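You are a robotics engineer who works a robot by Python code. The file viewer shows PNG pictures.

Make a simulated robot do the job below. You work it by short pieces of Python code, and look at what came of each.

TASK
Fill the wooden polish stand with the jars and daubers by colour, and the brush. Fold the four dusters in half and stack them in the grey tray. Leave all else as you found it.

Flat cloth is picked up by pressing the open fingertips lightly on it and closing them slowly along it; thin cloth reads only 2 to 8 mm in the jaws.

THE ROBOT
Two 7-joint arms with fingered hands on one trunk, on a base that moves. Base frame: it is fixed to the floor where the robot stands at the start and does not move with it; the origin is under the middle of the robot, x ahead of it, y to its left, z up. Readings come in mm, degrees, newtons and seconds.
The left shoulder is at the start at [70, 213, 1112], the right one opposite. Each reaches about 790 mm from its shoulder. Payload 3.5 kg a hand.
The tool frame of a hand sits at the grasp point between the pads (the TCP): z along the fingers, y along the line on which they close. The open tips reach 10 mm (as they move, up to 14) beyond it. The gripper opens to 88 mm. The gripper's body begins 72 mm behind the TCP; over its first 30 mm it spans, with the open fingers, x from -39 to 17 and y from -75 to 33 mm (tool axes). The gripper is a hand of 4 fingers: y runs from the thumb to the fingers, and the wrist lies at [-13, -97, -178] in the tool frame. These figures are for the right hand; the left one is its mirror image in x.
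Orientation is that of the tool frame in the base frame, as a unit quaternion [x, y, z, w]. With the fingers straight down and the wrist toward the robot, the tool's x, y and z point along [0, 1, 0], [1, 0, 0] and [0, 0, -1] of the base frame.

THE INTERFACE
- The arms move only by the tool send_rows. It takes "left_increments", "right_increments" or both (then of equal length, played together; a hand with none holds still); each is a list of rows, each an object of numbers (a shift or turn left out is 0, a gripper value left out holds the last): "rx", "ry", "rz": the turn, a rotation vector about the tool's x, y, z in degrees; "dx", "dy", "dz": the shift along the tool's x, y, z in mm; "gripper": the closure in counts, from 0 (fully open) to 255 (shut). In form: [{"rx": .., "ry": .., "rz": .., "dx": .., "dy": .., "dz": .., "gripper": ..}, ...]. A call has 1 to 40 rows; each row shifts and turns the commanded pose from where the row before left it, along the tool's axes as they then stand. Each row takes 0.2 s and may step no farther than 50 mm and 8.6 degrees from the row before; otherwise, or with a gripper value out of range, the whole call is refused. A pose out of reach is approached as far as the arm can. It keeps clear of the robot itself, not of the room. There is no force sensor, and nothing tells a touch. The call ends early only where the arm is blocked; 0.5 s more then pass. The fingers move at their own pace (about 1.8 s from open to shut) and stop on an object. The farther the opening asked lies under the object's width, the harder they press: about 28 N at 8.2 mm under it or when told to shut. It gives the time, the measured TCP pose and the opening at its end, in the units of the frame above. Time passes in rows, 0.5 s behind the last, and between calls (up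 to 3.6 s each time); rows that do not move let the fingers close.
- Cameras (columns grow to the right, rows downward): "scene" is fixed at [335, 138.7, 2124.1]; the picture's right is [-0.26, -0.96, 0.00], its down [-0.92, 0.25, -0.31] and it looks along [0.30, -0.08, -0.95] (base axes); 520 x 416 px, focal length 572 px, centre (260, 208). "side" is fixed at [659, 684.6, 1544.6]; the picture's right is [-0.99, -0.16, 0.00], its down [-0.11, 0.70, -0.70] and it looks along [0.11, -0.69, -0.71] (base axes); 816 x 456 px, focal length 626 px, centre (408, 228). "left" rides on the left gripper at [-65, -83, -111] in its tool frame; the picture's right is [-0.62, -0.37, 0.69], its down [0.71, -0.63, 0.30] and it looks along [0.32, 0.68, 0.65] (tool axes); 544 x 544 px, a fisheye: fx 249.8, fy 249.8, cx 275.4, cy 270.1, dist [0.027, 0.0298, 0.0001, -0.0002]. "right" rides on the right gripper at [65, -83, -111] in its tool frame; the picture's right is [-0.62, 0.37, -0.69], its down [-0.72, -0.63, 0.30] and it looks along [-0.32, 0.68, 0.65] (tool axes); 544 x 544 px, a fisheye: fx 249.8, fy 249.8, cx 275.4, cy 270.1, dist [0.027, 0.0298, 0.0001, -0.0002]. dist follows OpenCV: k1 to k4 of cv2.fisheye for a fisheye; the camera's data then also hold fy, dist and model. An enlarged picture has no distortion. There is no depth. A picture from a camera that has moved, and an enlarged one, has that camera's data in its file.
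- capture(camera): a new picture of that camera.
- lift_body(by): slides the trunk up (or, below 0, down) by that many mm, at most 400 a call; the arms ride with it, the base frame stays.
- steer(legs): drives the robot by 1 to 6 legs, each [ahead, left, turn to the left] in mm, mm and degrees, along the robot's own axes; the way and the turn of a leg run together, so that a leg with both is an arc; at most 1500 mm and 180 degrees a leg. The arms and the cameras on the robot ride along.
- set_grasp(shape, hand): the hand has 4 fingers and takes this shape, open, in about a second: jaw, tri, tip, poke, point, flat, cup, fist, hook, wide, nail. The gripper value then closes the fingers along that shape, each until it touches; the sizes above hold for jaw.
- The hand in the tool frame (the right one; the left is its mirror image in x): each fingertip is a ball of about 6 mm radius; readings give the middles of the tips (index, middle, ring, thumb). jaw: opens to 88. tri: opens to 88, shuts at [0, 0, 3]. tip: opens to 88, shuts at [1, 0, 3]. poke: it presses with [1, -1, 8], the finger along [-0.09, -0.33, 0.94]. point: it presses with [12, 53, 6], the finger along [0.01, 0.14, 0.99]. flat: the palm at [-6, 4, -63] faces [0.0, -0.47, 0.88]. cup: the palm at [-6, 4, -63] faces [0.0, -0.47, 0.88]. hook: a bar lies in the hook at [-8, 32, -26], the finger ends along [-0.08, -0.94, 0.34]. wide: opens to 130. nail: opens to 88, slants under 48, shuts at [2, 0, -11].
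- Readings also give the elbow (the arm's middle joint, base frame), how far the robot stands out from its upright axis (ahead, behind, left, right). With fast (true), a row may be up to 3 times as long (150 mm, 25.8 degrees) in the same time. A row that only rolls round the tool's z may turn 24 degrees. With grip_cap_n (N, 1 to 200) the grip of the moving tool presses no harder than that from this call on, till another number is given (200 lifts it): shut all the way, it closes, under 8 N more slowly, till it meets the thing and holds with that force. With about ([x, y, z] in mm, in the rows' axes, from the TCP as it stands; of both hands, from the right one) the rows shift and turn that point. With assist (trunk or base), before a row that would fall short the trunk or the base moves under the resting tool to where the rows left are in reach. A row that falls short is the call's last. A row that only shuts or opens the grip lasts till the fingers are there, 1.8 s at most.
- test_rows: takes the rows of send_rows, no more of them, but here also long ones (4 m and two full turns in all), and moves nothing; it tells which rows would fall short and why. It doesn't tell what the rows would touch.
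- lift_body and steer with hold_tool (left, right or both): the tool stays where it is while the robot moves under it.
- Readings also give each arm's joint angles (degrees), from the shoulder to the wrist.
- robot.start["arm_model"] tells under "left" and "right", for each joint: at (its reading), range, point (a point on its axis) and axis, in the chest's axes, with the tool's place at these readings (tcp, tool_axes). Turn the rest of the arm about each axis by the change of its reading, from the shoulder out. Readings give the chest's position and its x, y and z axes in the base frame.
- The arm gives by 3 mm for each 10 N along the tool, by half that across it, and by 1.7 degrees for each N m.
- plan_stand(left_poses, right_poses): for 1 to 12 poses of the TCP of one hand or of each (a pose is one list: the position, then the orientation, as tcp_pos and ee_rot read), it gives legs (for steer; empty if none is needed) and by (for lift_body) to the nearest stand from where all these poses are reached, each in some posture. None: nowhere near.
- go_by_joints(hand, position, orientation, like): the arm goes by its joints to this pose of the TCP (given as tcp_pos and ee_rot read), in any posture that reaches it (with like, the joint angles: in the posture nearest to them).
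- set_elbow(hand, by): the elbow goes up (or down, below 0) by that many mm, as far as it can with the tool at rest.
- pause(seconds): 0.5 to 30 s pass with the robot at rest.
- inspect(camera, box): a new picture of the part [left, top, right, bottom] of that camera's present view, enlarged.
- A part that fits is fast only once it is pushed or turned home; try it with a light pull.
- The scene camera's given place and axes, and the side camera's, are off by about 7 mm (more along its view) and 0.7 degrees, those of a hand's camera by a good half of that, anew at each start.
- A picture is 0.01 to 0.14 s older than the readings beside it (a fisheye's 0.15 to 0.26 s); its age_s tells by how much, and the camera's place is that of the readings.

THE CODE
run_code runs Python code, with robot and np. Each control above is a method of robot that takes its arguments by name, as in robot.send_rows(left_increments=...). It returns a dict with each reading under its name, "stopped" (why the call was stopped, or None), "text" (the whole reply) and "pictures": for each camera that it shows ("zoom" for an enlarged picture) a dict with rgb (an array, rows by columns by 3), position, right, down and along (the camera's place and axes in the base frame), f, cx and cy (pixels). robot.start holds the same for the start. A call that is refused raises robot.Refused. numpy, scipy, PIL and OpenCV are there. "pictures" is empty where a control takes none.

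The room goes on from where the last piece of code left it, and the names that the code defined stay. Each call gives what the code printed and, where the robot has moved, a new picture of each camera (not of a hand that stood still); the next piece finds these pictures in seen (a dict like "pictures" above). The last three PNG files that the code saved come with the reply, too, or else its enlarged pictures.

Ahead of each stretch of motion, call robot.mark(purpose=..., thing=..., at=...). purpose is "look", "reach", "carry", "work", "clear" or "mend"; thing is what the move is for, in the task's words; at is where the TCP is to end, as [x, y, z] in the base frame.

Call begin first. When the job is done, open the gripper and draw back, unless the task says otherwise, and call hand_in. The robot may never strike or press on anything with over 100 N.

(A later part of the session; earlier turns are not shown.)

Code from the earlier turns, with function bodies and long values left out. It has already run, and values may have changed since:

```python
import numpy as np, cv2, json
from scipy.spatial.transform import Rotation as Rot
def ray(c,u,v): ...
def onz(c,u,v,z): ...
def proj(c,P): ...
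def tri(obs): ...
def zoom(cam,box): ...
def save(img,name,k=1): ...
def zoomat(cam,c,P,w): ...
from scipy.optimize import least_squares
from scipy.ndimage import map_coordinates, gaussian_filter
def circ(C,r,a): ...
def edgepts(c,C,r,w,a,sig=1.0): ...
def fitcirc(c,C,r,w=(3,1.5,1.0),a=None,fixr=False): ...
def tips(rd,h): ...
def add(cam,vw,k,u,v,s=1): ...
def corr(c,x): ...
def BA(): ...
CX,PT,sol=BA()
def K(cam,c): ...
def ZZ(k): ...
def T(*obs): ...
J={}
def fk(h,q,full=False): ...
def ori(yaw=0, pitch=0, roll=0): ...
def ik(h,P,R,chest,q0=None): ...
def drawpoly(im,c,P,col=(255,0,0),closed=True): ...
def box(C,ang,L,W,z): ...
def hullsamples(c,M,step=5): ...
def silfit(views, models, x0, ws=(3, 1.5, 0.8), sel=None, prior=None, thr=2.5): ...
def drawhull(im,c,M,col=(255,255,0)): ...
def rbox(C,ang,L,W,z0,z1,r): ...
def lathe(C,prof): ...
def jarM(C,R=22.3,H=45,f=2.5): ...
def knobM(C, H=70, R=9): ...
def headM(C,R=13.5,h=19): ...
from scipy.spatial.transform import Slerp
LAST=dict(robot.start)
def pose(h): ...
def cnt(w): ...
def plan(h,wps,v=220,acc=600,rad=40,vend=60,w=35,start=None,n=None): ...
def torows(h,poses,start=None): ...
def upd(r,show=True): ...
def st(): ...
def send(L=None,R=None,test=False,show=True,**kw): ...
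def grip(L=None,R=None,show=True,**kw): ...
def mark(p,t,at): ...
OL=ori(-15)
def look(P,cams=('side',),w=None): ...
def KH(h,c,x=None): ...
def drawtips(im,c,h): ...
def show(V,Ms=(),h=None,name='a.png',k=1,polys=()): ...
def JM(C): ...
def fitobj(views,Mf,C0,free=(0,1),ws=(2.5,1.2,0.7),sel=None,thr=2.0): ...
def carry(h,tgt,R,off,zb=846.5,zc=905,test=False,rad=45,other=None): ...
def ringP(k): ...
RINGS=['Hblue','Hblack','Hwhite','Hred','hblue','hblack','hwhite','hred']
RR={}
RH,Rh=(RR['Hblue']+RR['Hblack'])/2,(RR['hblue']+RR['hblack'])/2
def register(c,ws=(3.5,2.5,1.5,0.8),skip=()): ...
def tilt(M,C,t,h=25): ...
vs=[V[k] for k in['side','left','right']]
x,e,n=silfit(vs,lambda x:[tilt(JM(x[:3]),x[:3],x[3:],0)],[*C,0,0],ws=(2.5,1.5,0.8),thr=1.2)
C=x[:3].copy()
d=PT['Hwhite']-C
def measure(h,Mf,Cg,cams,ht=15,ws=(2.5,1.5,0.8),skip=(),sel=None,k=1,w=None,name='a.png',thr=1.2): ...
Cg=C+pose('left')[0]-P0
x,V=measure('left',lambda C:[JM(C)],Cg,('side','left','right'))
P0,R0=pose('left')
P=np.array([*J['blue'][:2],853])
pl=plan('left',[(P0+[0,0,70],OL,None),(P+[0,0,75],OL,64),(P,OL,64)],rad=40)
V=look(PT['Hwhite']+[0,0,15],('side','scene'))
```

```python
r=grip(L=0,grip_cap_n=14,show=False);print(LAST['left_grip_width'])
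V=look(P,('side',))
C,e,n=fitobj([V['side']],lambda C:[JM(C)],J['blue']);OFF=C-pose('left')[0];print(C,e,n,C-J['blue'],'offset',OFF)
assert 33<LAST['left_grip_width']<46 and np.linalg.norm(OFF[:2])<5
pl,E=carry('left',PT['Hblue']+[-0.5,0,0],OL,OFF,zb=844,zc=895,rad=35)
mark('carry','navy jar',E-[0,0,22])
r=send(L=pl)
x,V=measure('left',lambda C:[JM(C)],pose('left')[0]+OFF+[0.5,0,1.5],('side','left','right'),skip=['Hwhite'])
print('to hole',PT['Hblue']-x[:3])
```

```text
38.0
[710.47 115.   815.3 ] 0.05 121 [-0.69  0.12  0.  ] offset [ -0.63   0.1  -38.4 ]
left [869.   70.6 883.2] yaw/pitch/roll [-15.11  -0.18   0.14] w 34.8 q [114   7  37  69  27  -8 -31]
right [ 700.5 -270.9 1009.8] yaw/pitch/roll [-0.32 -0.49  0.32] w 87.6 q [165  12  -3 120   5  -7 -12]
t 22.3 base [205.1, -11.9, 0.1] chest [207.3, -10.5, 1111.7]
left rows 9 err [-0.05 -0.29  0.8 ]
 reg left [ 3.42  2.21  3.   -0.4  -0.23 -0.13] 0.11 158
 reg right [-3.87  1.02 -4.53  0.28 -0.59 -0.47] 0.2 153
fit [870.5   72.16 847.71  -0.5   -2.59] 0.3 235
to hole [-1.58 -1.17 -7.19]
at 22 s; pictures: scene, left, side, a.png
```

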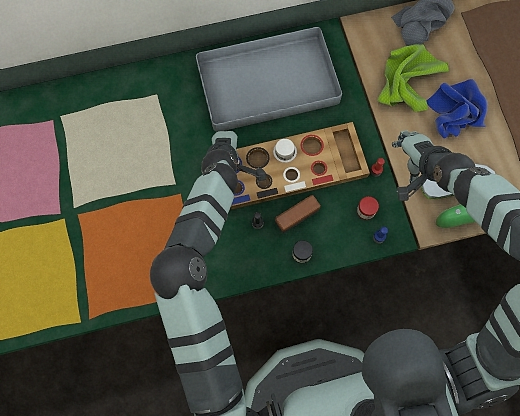

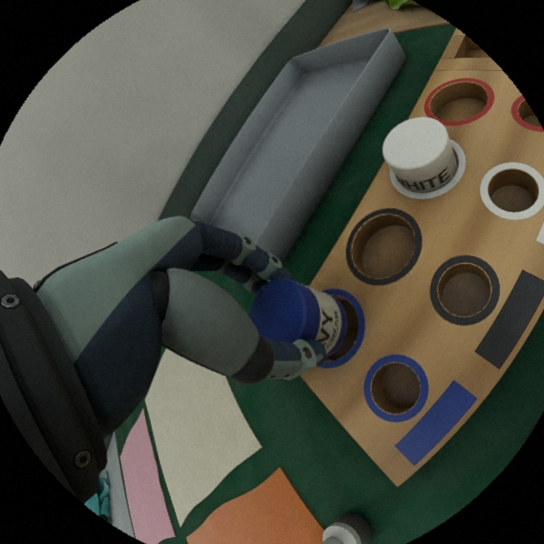

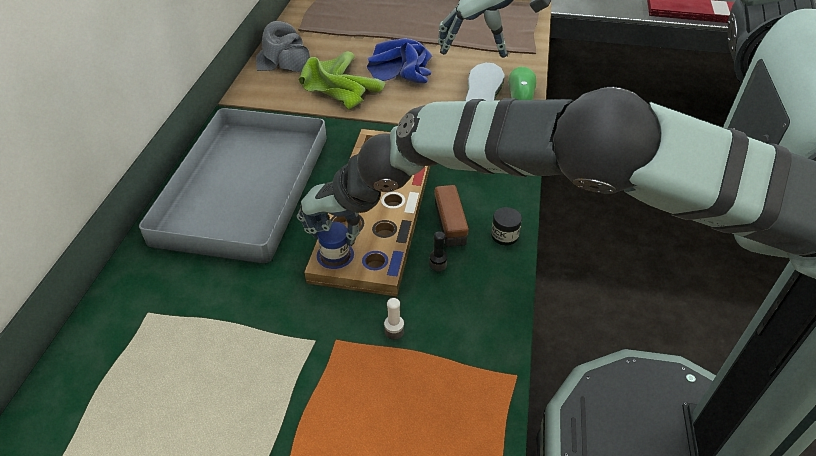

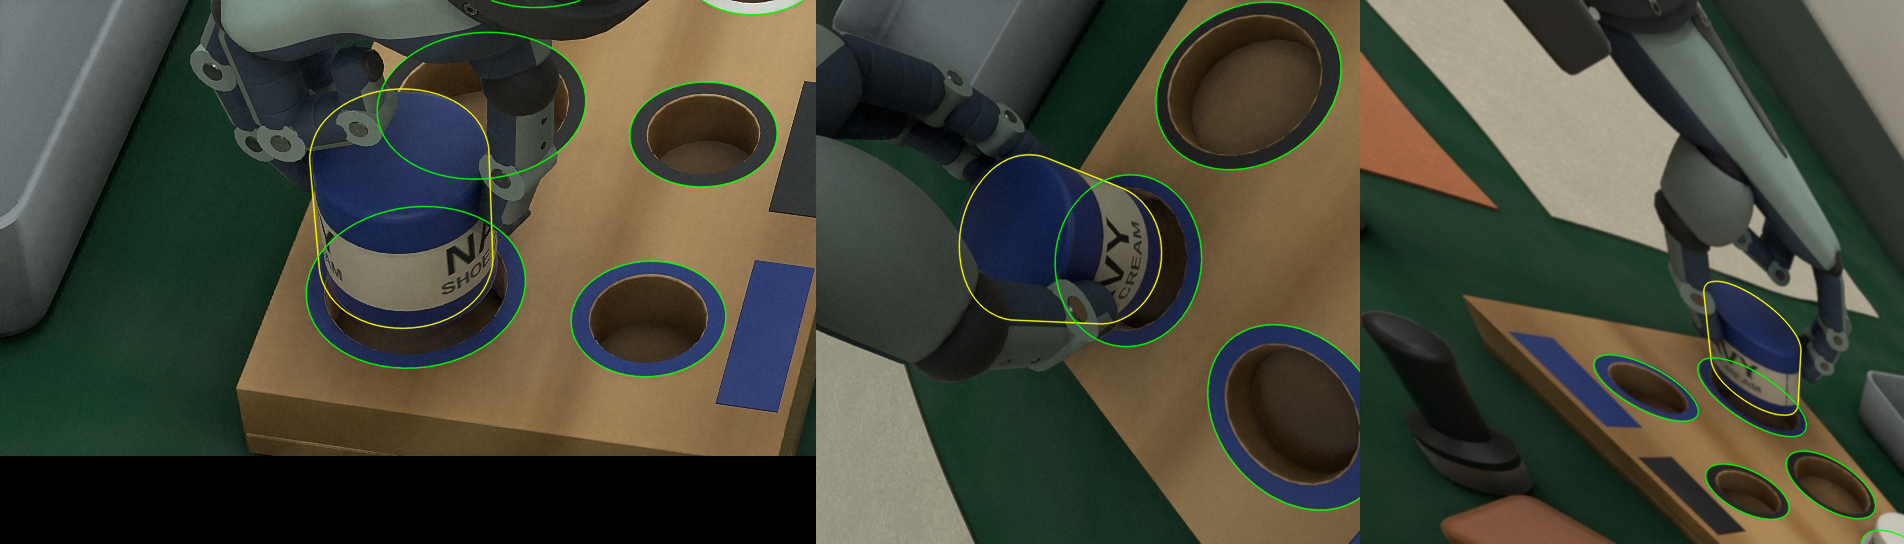

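```python
def labM(C,z0=6,z1=32,R=22.4): return lathe(C,[(R,z0),(R,z1)])
# learn the label band from the start pictures of the navy jar
c=ZZ('sd_a')
for p in [(368,229),(368,286)]:
    o,d=ray(c,*p);q=o[:2]-J['blue'][:2];A_=d[:2]@d[:2];B_=2*q@d[:2];C_=q@q-22.4**2;t=(-B_-np.sqrt(B_**2-4*A_*C_))/(2*A_);print('label z',(o+t*d)[2]-815.3)
save(np.hstack([V['side']['rgb'][40:400,250:600],V['left']['rgb'][80:440,100:450],V['right']['rgb'][184:544,194:544]]),'a.png',1.8)
```

```text
label z 32.325194811388656
label z 10.4654505635325
at 22 s; pictures: a.png
```

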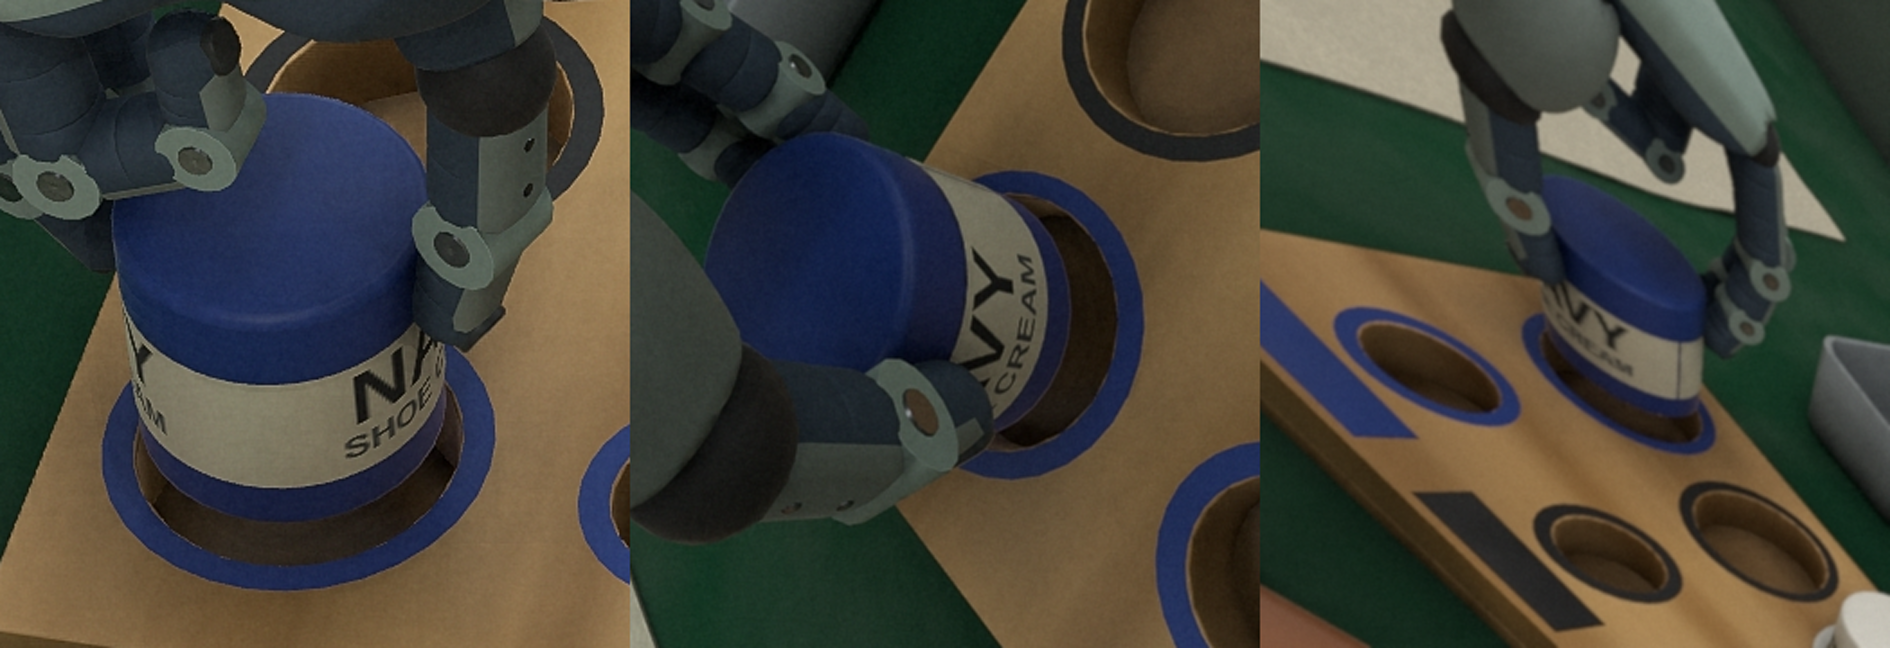

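```python
def JMs(C):
    top=JM(C);top=top[top[:,2]>C[2]+30]
    return [JM(C),np.vstack([top,lathe(C,[(22.4,32.3)])]),np.vstack([top,lathe(C,[(22.4,10.5)])])]
def refit(V,Mf,Cg,cams=None,ws=(2.5,1.5,0.8,0.6),thr=1.2,tp=1.0,sel=None):
    mod=lambda x:[tilt(M,x[:3],x[3:5],0) for M in Mf(x[:3])]
    x,e,n=silfit([V[k] for k in (cams or V)],mod,[*Cg[:3],0,0],ws=ws,thr=thr,sel=sel,prior=lambda x:x[3:5]*tp*0.25);print('fit',cams,x,e,n);return x,mod
Cg=pose('left')[0]+OFF+[0.5,0,2]
for cams in [('side','left'),('side','right'),('side','left','right')]:
    x,mod=refit(V,JMs,Cg,cams)
print('to hole',PT['Hblue']-x[:3])
show(V,mod(x))
```

```text
fit ('side', 'left') [868.91  71.5  846.54  -1.24  -0.95] 0.11 490
fit ('side', 'right') [868.65  72.57 847.84  -1.37  -1.03] 0.12 424
fit ('side', 'left', 'right') [871.22  71.74 847.69  -1.86  -4.39] 0.23 592
to hole [-2.31 -0.75 -7.17]
at 22 s; pictures: a.png
```

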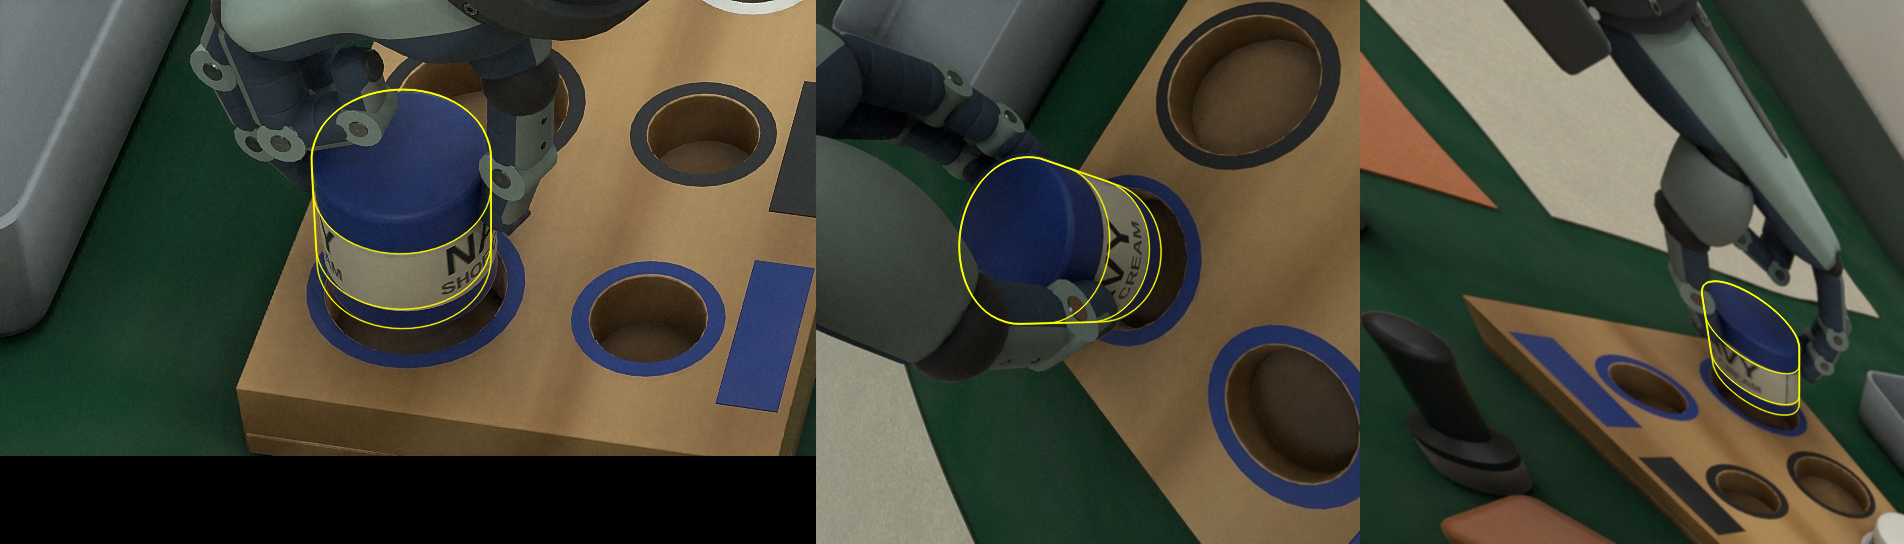

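```python
Vold=V
x,V=measure('left',JMs,Cg,('side','left','right'),skip=['Hwhite'])
for cams in [('side','left'),('side','right'),('left','right')]:
    x2,mod=refit(V,JMs,Cg,cams)
print({k:(V[k]['age_s'],float(np.abs(V[k]['rgb'].astype(float)-Vold[k]['rgb']).mean())) for k in V})
print(robot.capture(camera='side')['text'][:400])
```

```text
reg left [ 3.32  2.1   2.94 -0.36 -0.27 -0.12] 0.12 159
 reg right [-3.15 -2.67 -6.76  0.97 -0.51 -0.4 ] 0.18 155
fit [869.94  71.76 848.4   -1.38  -0.65] 0.31 635
fit ('side', 'left') [868.92  71.51 846.56  -1.25  -0.96] 0.11 492
fit ('side', 'right') [869.36  70.34 845.29  -1.31  -1.12] 0.13 401
fit ('left', 'right') [869.6   71.71 848.76  -1.22  -0.44] 0.16 373
{'side': (0.078, 1.9543164488017428), 'left': (0.249, 1.956216884731834), 'right': (0.179, 8.682050623558247)}
taken
at 22 s; pictures: a.png
```

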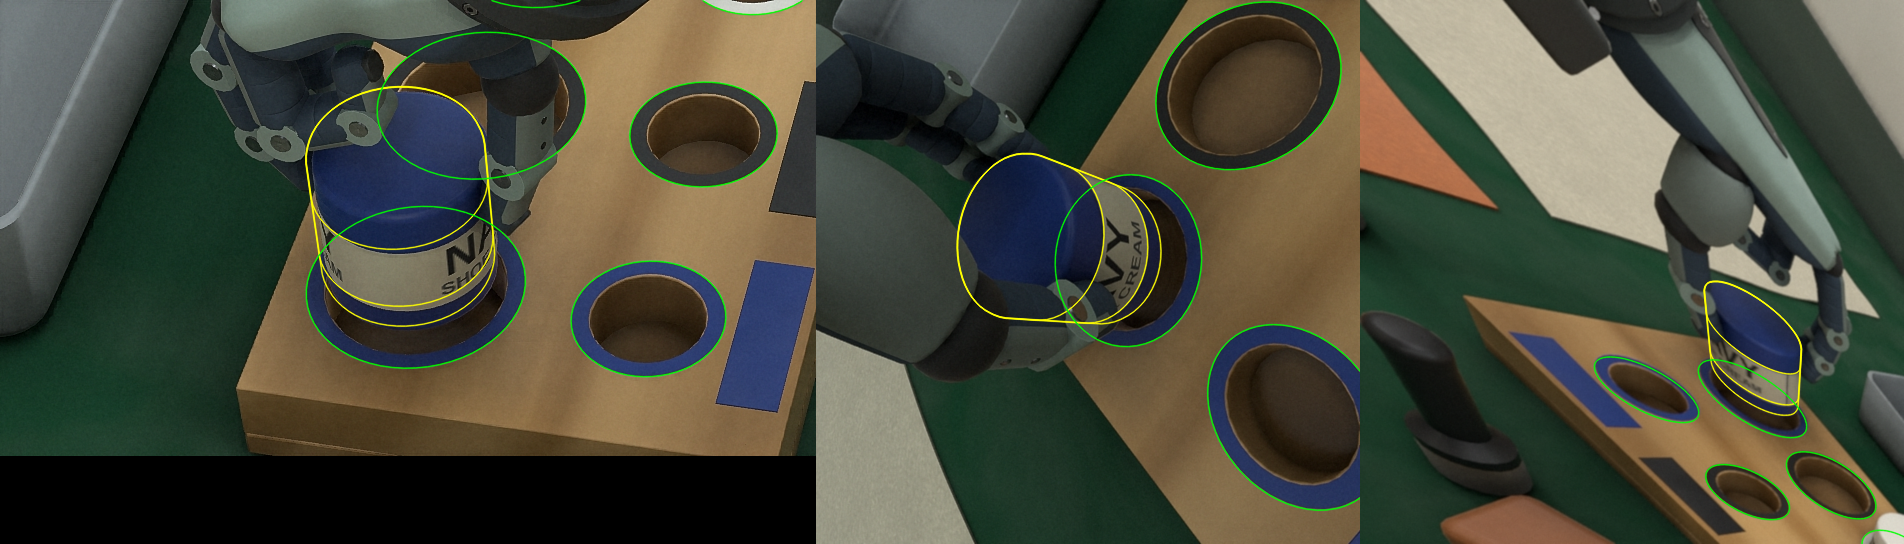

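```python
r=upd(robot.pause(seconds=0.5))
x,V=measure('left',JMs,Cg,('side','left','right'),skip=['Hwhite'])
for cams in [('side','left'),('side','right'),('left','right')]:
    x2,mod=refit(V,JMs,Cg,cams)
print(PT['Hblue'])
```

```text
left [868.8  70.5 883.1] yaw/pitch/roll [-15.11  -0.18   0.14] w 34.8 q [114   7  37  69  27  -8 -31]
right [ 700.6 -270.9 1009.7] yaw/pitch/roll [-0.32 -0.49  0.32] w 87.6 q [165  12  -3 120   5  -7 -12]
t 22.8 base [205.1, -11.9, 0.1] chest [207.3, -10.5, 1111.7]
 reg left [ 3.    1.43 -1.41 -0.32 -0.37 -0.05] 0.1 140
 reg right [-2.48 -2.4  -5.87  0.85 -0.41 -0.38] 0.22 147
fit [868.73  70.87 845.73  -1.61  -0.81] 0.15 701
fit ('side', 'left') [868.76  70.9  845.71  -1.58  -0.96] 0.12 581
fit ('side', 'right') [868.77  71.38 846.19  -1.28  -0.93] 0.13 450
fit ('left', 'right') [868.38  70.73 846.29  -1.77  -1.16] 0.11 331
[868.92  70.99 840.52]
at 23 s; pictures: scene, side, a.png
```

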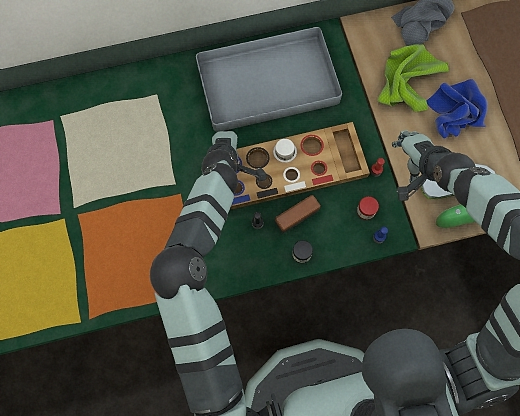

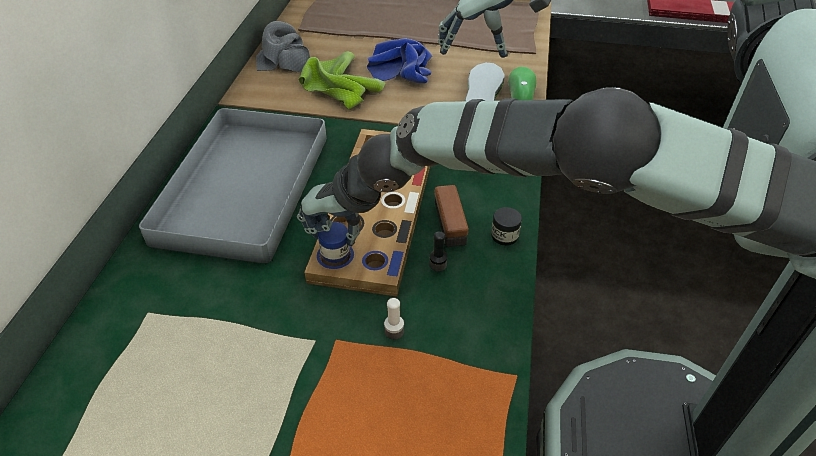

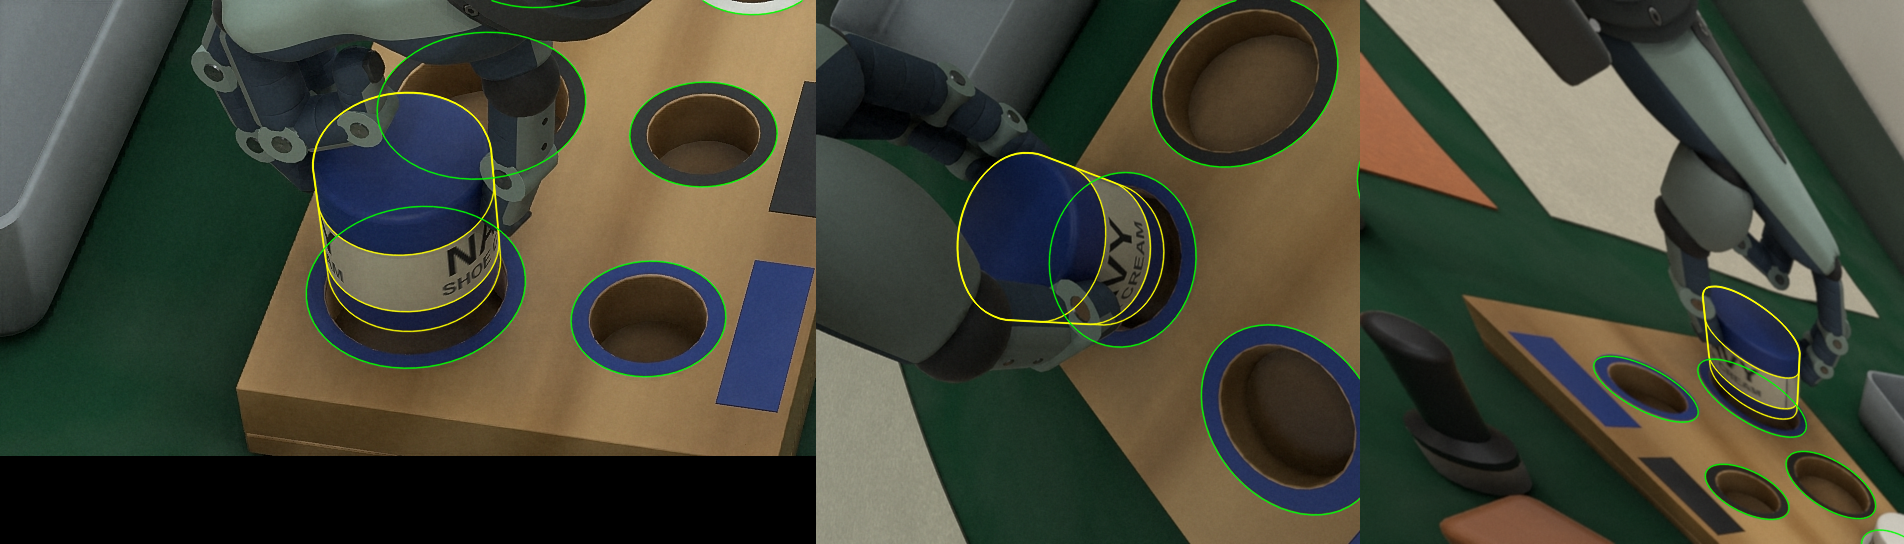

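```python
def insert(h,C,tgt,zf=822.0):
    P0,R0=pose(h);d=np.array([tgt[0]-C[0],tgt[1]-C[1],0]);dz=C[2]-zf;a=max(C[2]-842.5,0.5)
    zs=[a*0.5,a,a+3.5]+list(np.linspace(a+3.5,dz,4)[1:])
    pl=[(P0+d-[0,0,z],R0,None) for z in zs]
    return send(**{h[0].upper():pl})
r=insert('left',x[:3],[869.0,70.8])
V=look(PT['Hblue']+[0,0,15],('side','left'))
show(V,[JM([*PT['Hblue'][:2],821.8])],polys=[ringP('Hblue'),ringP('hblue')])
```

```text
left [870.   70.7 860.3] yaw/pitch/roll [-15.11  -0.18   0.14] w 34.6 q [110   7  39  67  27  -6 -32]
right [ 700.5 -271.  1009.7] yaw/pitch/roll [-0.32 -0.49  0.32] w 87.6 q [165  12  -3 120   5  -7 -12]
t 24.3 base [205.2, -11.9, 0.1] chest [207.2, -10.6, 1111.6]
left rows 6 err [0.93 0.27 0.93]
at 24 s; pictures: scene, left, side, a.png
```

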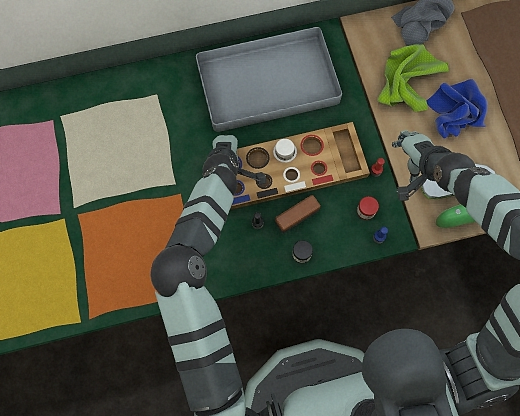

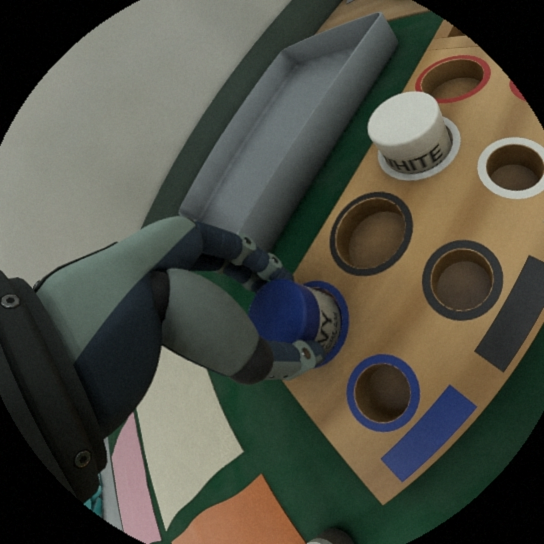

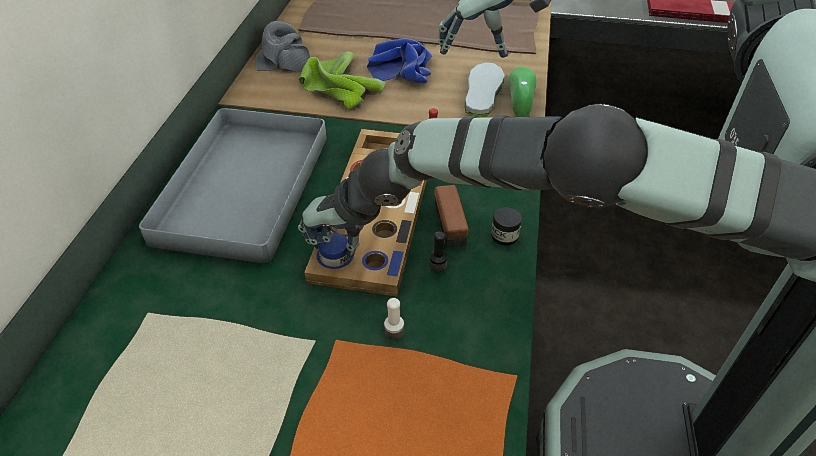

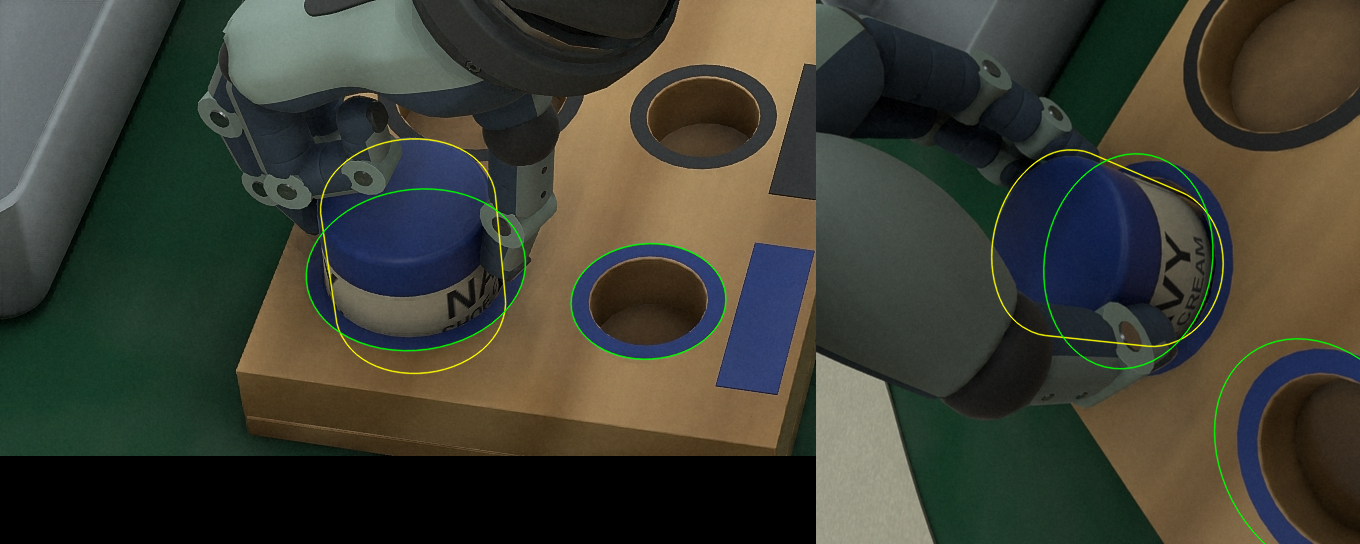

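```python
def hold(pl,n=2): return pl+[pl[-1]]*n
P0,R0=pose('left');P=np.array([*J['black'][:2],853]);OK_=ori(-25)
pl=plan('left',[(P0+[0,0,70],OL,60),(P+[0,0,75],OK_,64),(P,OK_,64)],rad=40)
send(L=pl,test=True)
mark('clear','navy jar',P0+[0,0,60])
r=grip(L=60,show=False)
pl=plan('left',[(P0+[0,0,70],OL,60),(P+[0,0,75],OK_,64),(P,OK_,64)],rad=40)
mark('reach','black jar',P)
r=send(L=pl)
V=look(P,('side','left'));show(V,[JM(J['black'])],'left')
```

```text
every row is in reach
left fingertips at the last pose, as now bent (base frame): [[630.0, -49.0, 847.0], [638.0, -38.0, 848.0], [619.0, -13.0, 906.0], [589.0, -22.0, 849.0]]
left [615.2 -34.5 852.8] yaw/pitch/roll [-24.65   0.35  -0.09] w 65.0 q [125  -1  50 124  40  27   2]
right [ 700.7 -271.4 1009.6] yaw/pitch/roll [-0.32 -0.49  0.32] w 87.6 q [165  12  -3 120   5  -7 -12]
t 28.7 base [205.1, -11.9, 0.1] chest [206.4, -10.9, 1111.2]
left rows 12 err [ 0.05 -0.78 -0.2 ]
at 29 s; pictures: scene, left, side, a.png
```

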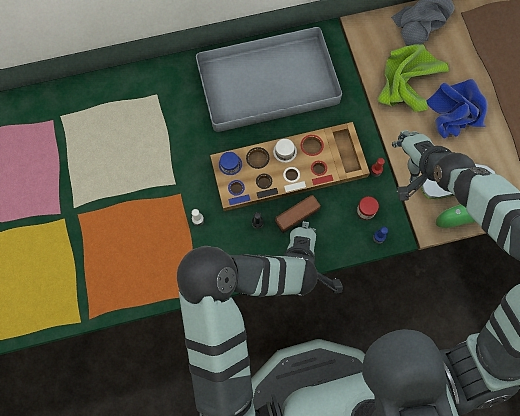

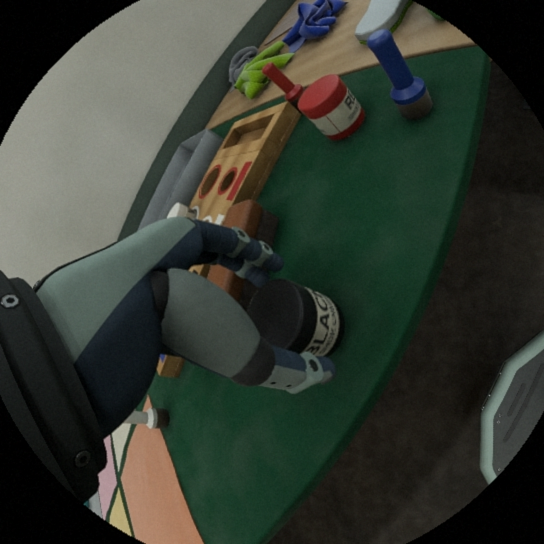

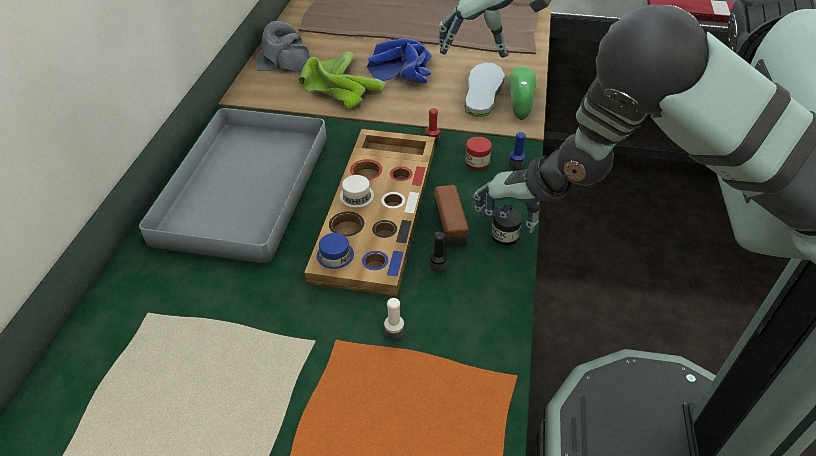

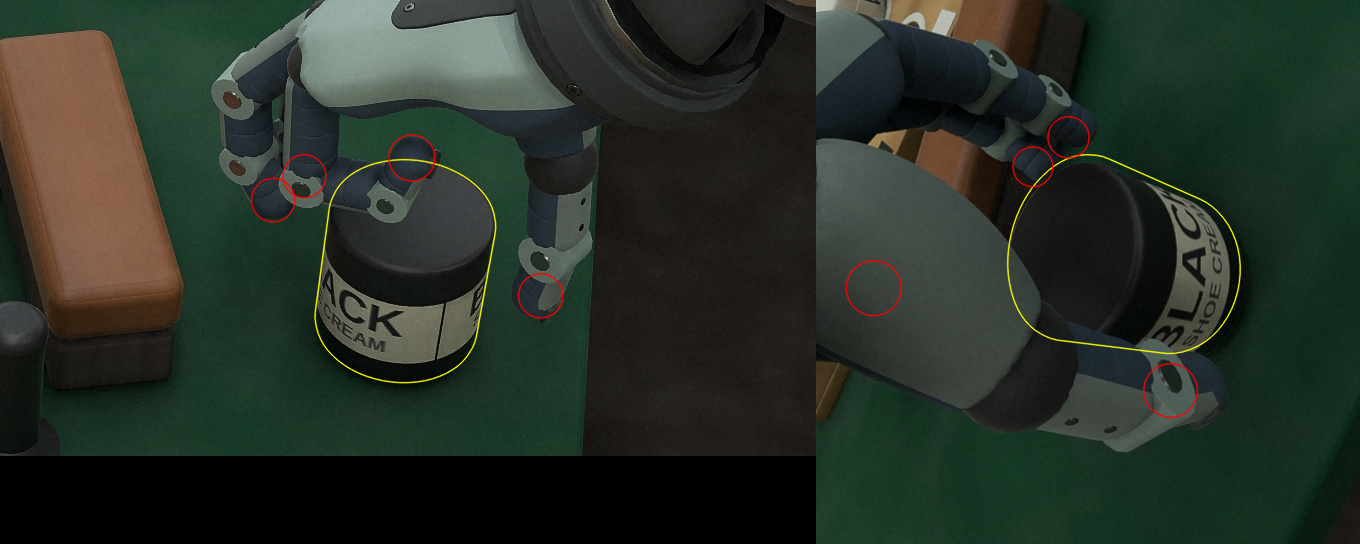

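```python
r=grip(L=0,grip_cap_n=14,show=False);print(LAST['left_grip_width'])
V=look(P,('side',))
C,e,n=fitobj([V['side']],JMs,J['black']);OFF=C-pose('left')[0];print(C,e,n,C-J['black'],'offset',OFF)
assert 33<LAST['left_grip_width']<46 and np.linalg.norm(OFF[:2])<5
OFF=(OL*pose('left')[1].inv()).apply(OFF)
pl,E=carry('left',PT['Hblack']+[-0.3,0,0],OL,OFF,zb=844,zc=900,rad=35)
mark('carry','black jar',E-[0,0,22])
r=send(L=hold(pl))
Cg=pose('left')[0]+OFF+[0.3,0,1.2]
x,V=measure('left',JMs,Cg,('side','left','right'),skip=['Hwhite','Hblue'])
for cams in [('side','left'),('side','right'),('left','right')]:
    x2,mod=refit(V,JMs,Cg,cams)
print('to hole',PT['Hblack']-x[:3])
```

```text
39.8
[615.08 -33.45 815.3 ] 0.18 293 [-0.07  0.28  0.  ] offset [ -0.12   0.95 -37.7 ]
left [867.6   1.  881.7] yaw/pitch/roll [-15.37   0.11  -0.23] w 33.8 q [111  -3  40  62  30  -9 -26]
right [ 700.8 -271.4 1009.6] yaw/pitch/roll [-0.32 -0.49  0.32] w 87.6 q [165  12  -3 120   5  -6 -12]
t 33.9 base [205.1, -11.9, 0.1] chest [207.4, -10.8, 1112.0]
left rows 14 err [ 0.15 -0.75  0.01]
 reg left [ 3.16 -1.69 -2.14  0.38 -0.41  0.15] 0.06 96
 reg right [ 1.02 -3.1  -2.75  0.6   0.07  0.05] 0.1 154
fit [864.89  -4.05 843.33 -11.44   5.01] 0.22 695
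fit ('side', 'left') [865.46   0.43 844.28  -5.78   4.59] 0.24 430
fit ('side', 'right') [864.3   -4.59 843.74 -12.64   5.91] 0.15 528
fit ('left', 'right') [868.91   1.04 840.9   -5.77   2.45] 0.24 331
to hole [ 2.37  6.83 -2.81]
at 34 s; pictures: scene, left, side, a.png
```

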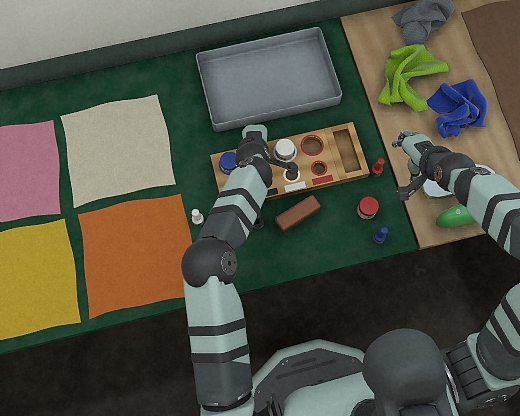

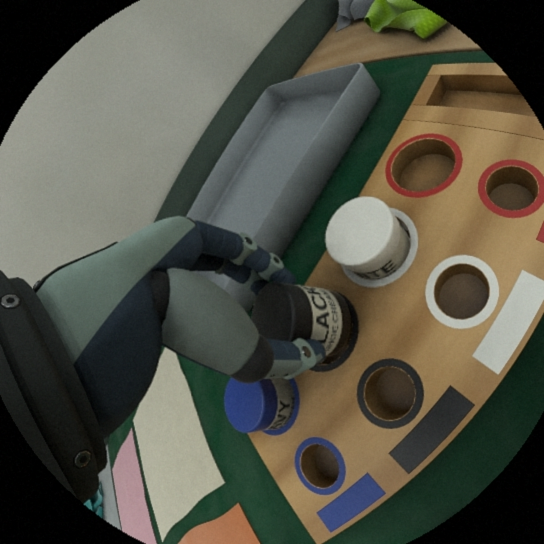

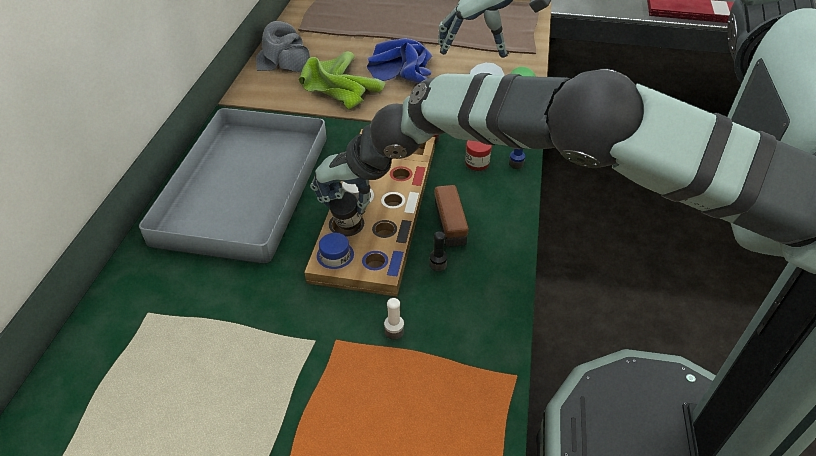

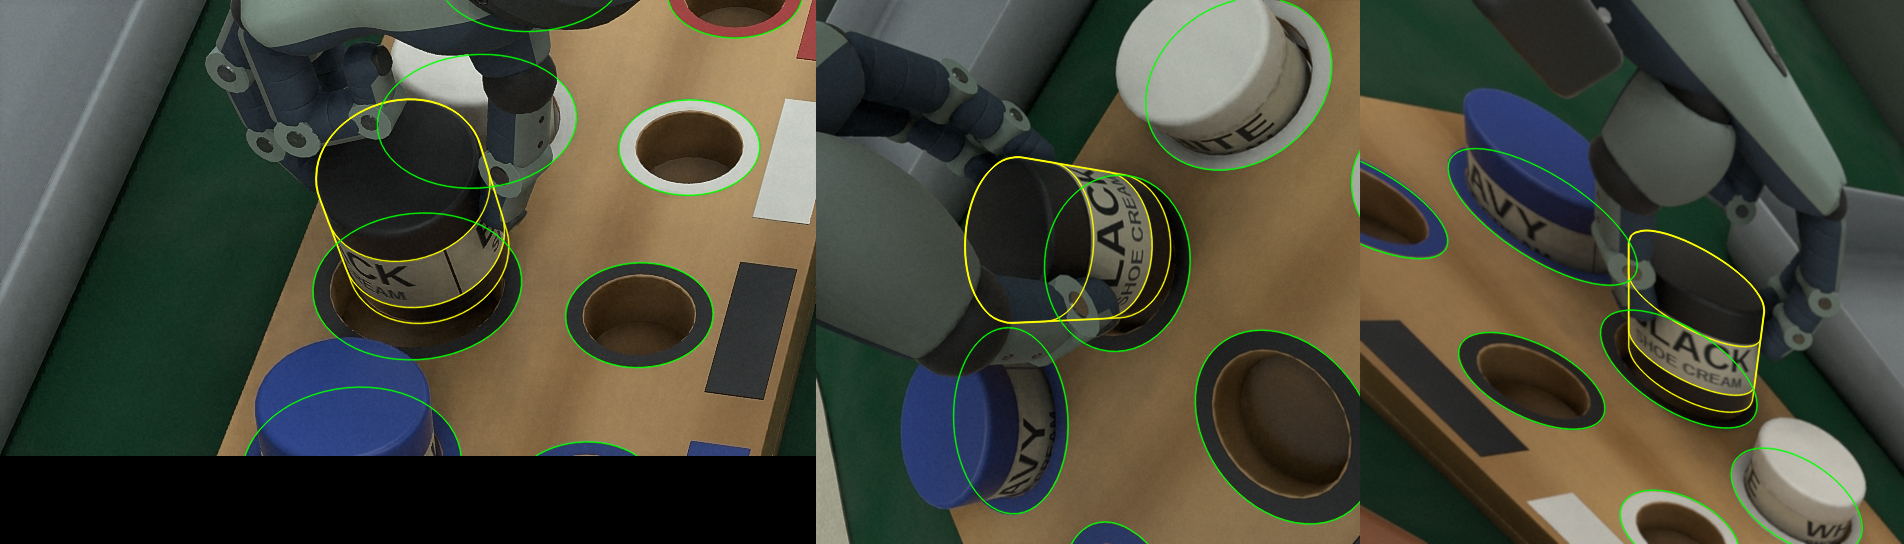

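```python
def refit(V,Mf,x0,cams=None,ws=(2.5,1.5,0.8,0.6),thr=1.2,tp=0.1,sel=None):
    x0=np.r_[x0,0,0][:5]
    mod=lambda x:[tilt(M,x[:3],x[3:5],0) for M in Mf(x[:3])]
    x,e,n=silfit([V[k] for k in (cams or V)],mod,x0,ws=ws,thr=thr,sel=sel,prior=lambda x:(x[3:5]-x0[3:])*tp*0.25);print('fit',cams,x,e,n);return x,mod
for cams in [('side','left'),('side','right'),('left','right'),None]:
    x,mod=refit(V,JMs,[864.3,-4.6,843.7,-12.6,5.9],cams)
show(V,mod(x));print(LAST['left_fingertips'])
save(np.hstack([V['side']['rgb'][40:400,200:600],V['left']['rgb'][80:440,50:450],V['right']['rgb'][124:484,144:544]]),'b.png',1.6)
```

```text
fit ('side', 'left') [864.21  -4.63 843.86 -12.85   5.99] 0.13 576
fit ('side', 'right') [864.26  -4.62 843.8  -12.77   5.96] 0.14 520
fit ('left', 'right') [864.21  -4.7  843.94 -12.78   6.02] 0.16 474
fit None [864.28  -4.65 843.84 -12.82   5.94] 0.15 780
[[-7.4, 18.6, 3.2], [8.4, 22.8, 3.2], [20.5, -3.7, -55.5], [0.0, -28.8, 2.8]]
at 34 s; pictures: a.png, b.png
```

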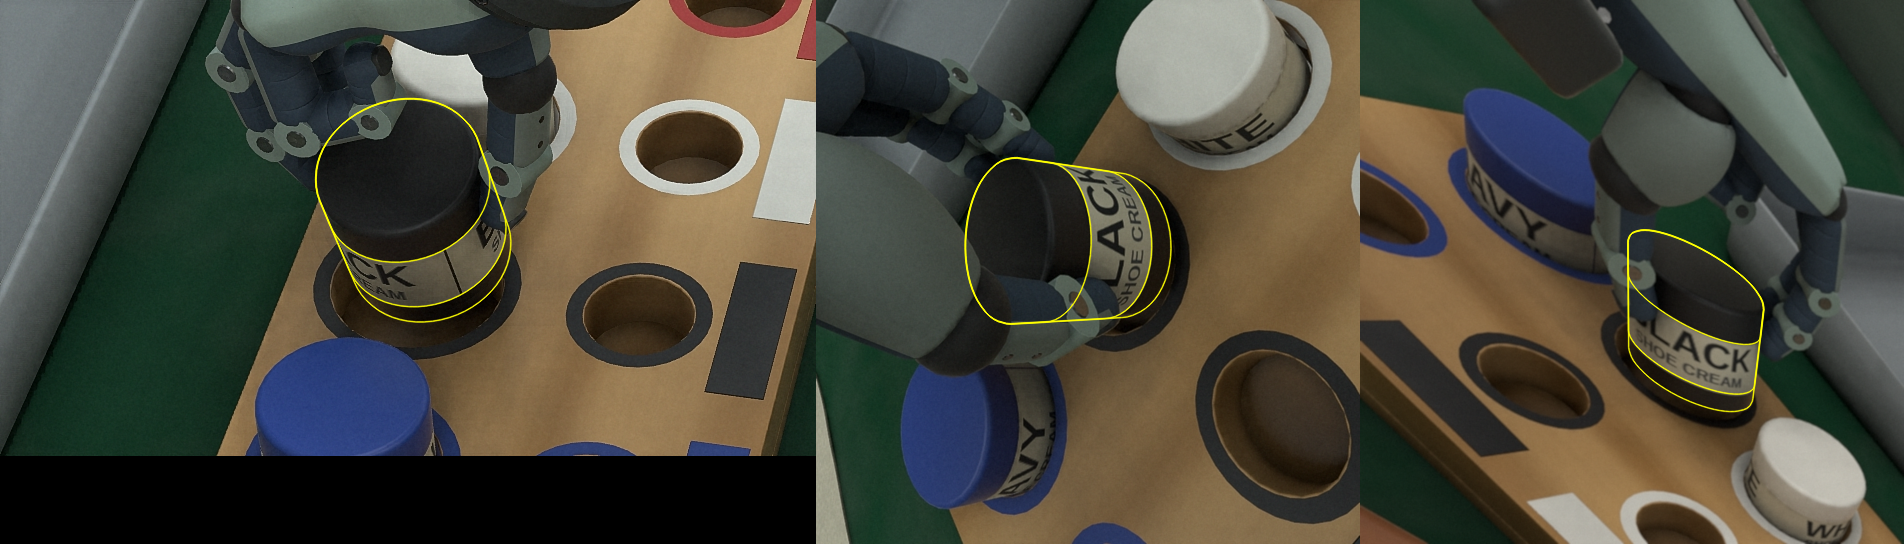

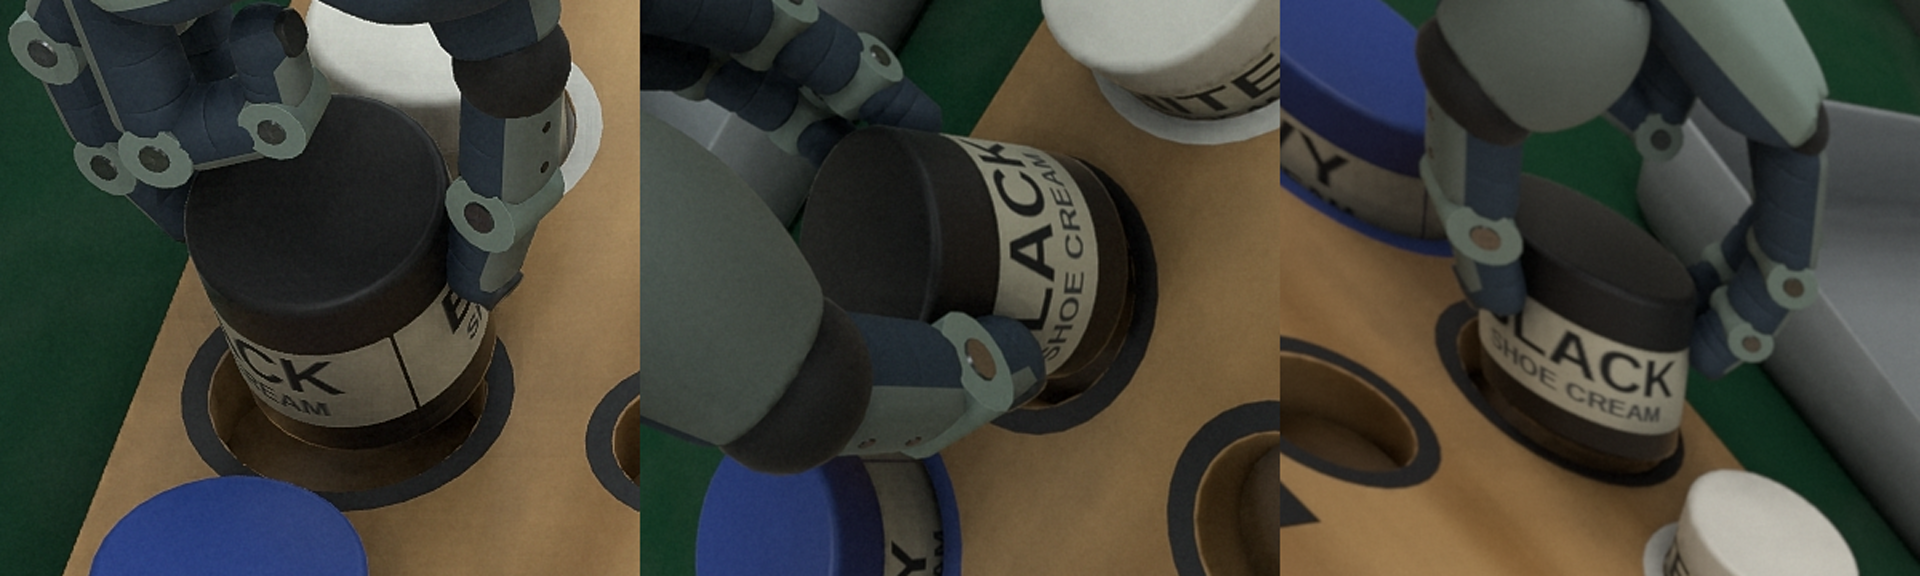

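```python
def upright(h,x,tgt,zb=844.5):
    P0,R0=pose(h);Q=Rot.from_rotvec(np.radians([-x[3],-x[4],0]));Cn=np.array([tgt[0],tgt[1],zb])
    return Cn+Q.apply(P0-x[:3]),Q*R0,Cn
E,RE,Cn=upright('left',x,PT['Hblack'],845)
P0,R0=pose('left')
pl=plan('left',[((P0+E)/2+[0,0,3],Slerp([0,1],Rot.concatenate([R0,RE]))(0.5),None),(E,RE,None)],w=15,v=60)
send(L=pl,test=True)
mark('mend','black jar',E)
r=send(L=hold(pl))
x,V=measure('left',JMs,Cn,('side','left','right'),skip=['Hwhite','Hblue'])
for cams in [('side','left'),('side','right')]:
    x2,mod=refit(V,JMs,x,cams)
print('to hole',PT['Hblack']-x[:3]);print(LAST['left_fingertips'])
```

```text
every row is in reach
left fingertips at the last pose, as now bent (base frame): [[883.0, -12.0, 879.0], [891.0, 2.0, 883.0], [863.0, 9.0, 941.0], [840.0, 8.0, 879.0]]
left [866.7   0.1 883.4] yaw/pitch/roll [-15.57   2.14  13.82] w 33.8 q [113 -12  35  61  38  -5 -26]
right [ 700.8 -271.4 1009.6] yaw/pitch/roll [-0.32 -0.49  0.32] w 87.6 q [165  12  -3 120   5  -7 -12]
t 35.7 base [205.1, -11.9, 0.1] chest [207.3, -10.9, 1112.0]
left rows 8 err [0.08 0.24 0.09]
 reg left [ 3.32 -1.62 -0.73  0.28 -0.38  0.42] 0.06 99
 reg right [ 1.57 -3.43 -2.25  0.56  0.17  0.07] 0.11 160
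fit [866.57   2.5  845.86  -0.3    0.34] 0.2 815
fit ('side', 'left') [866.51   2.52 845.91  -0.39   0.33] 0.15 592
fit ('side', 'right') [866.23   2.07 845.49  -0.59   0.84] 0.16 508
to hole [ 0.69  0.28 -5.34]
[[-7.4, 18.6, 3.2], [8.4, 22.8, 3.2], [20.5, -3.7, -55.5], [0.0, -28.8, 2.8]]
at 36 s; pictures: scene, left, side, a.png
```

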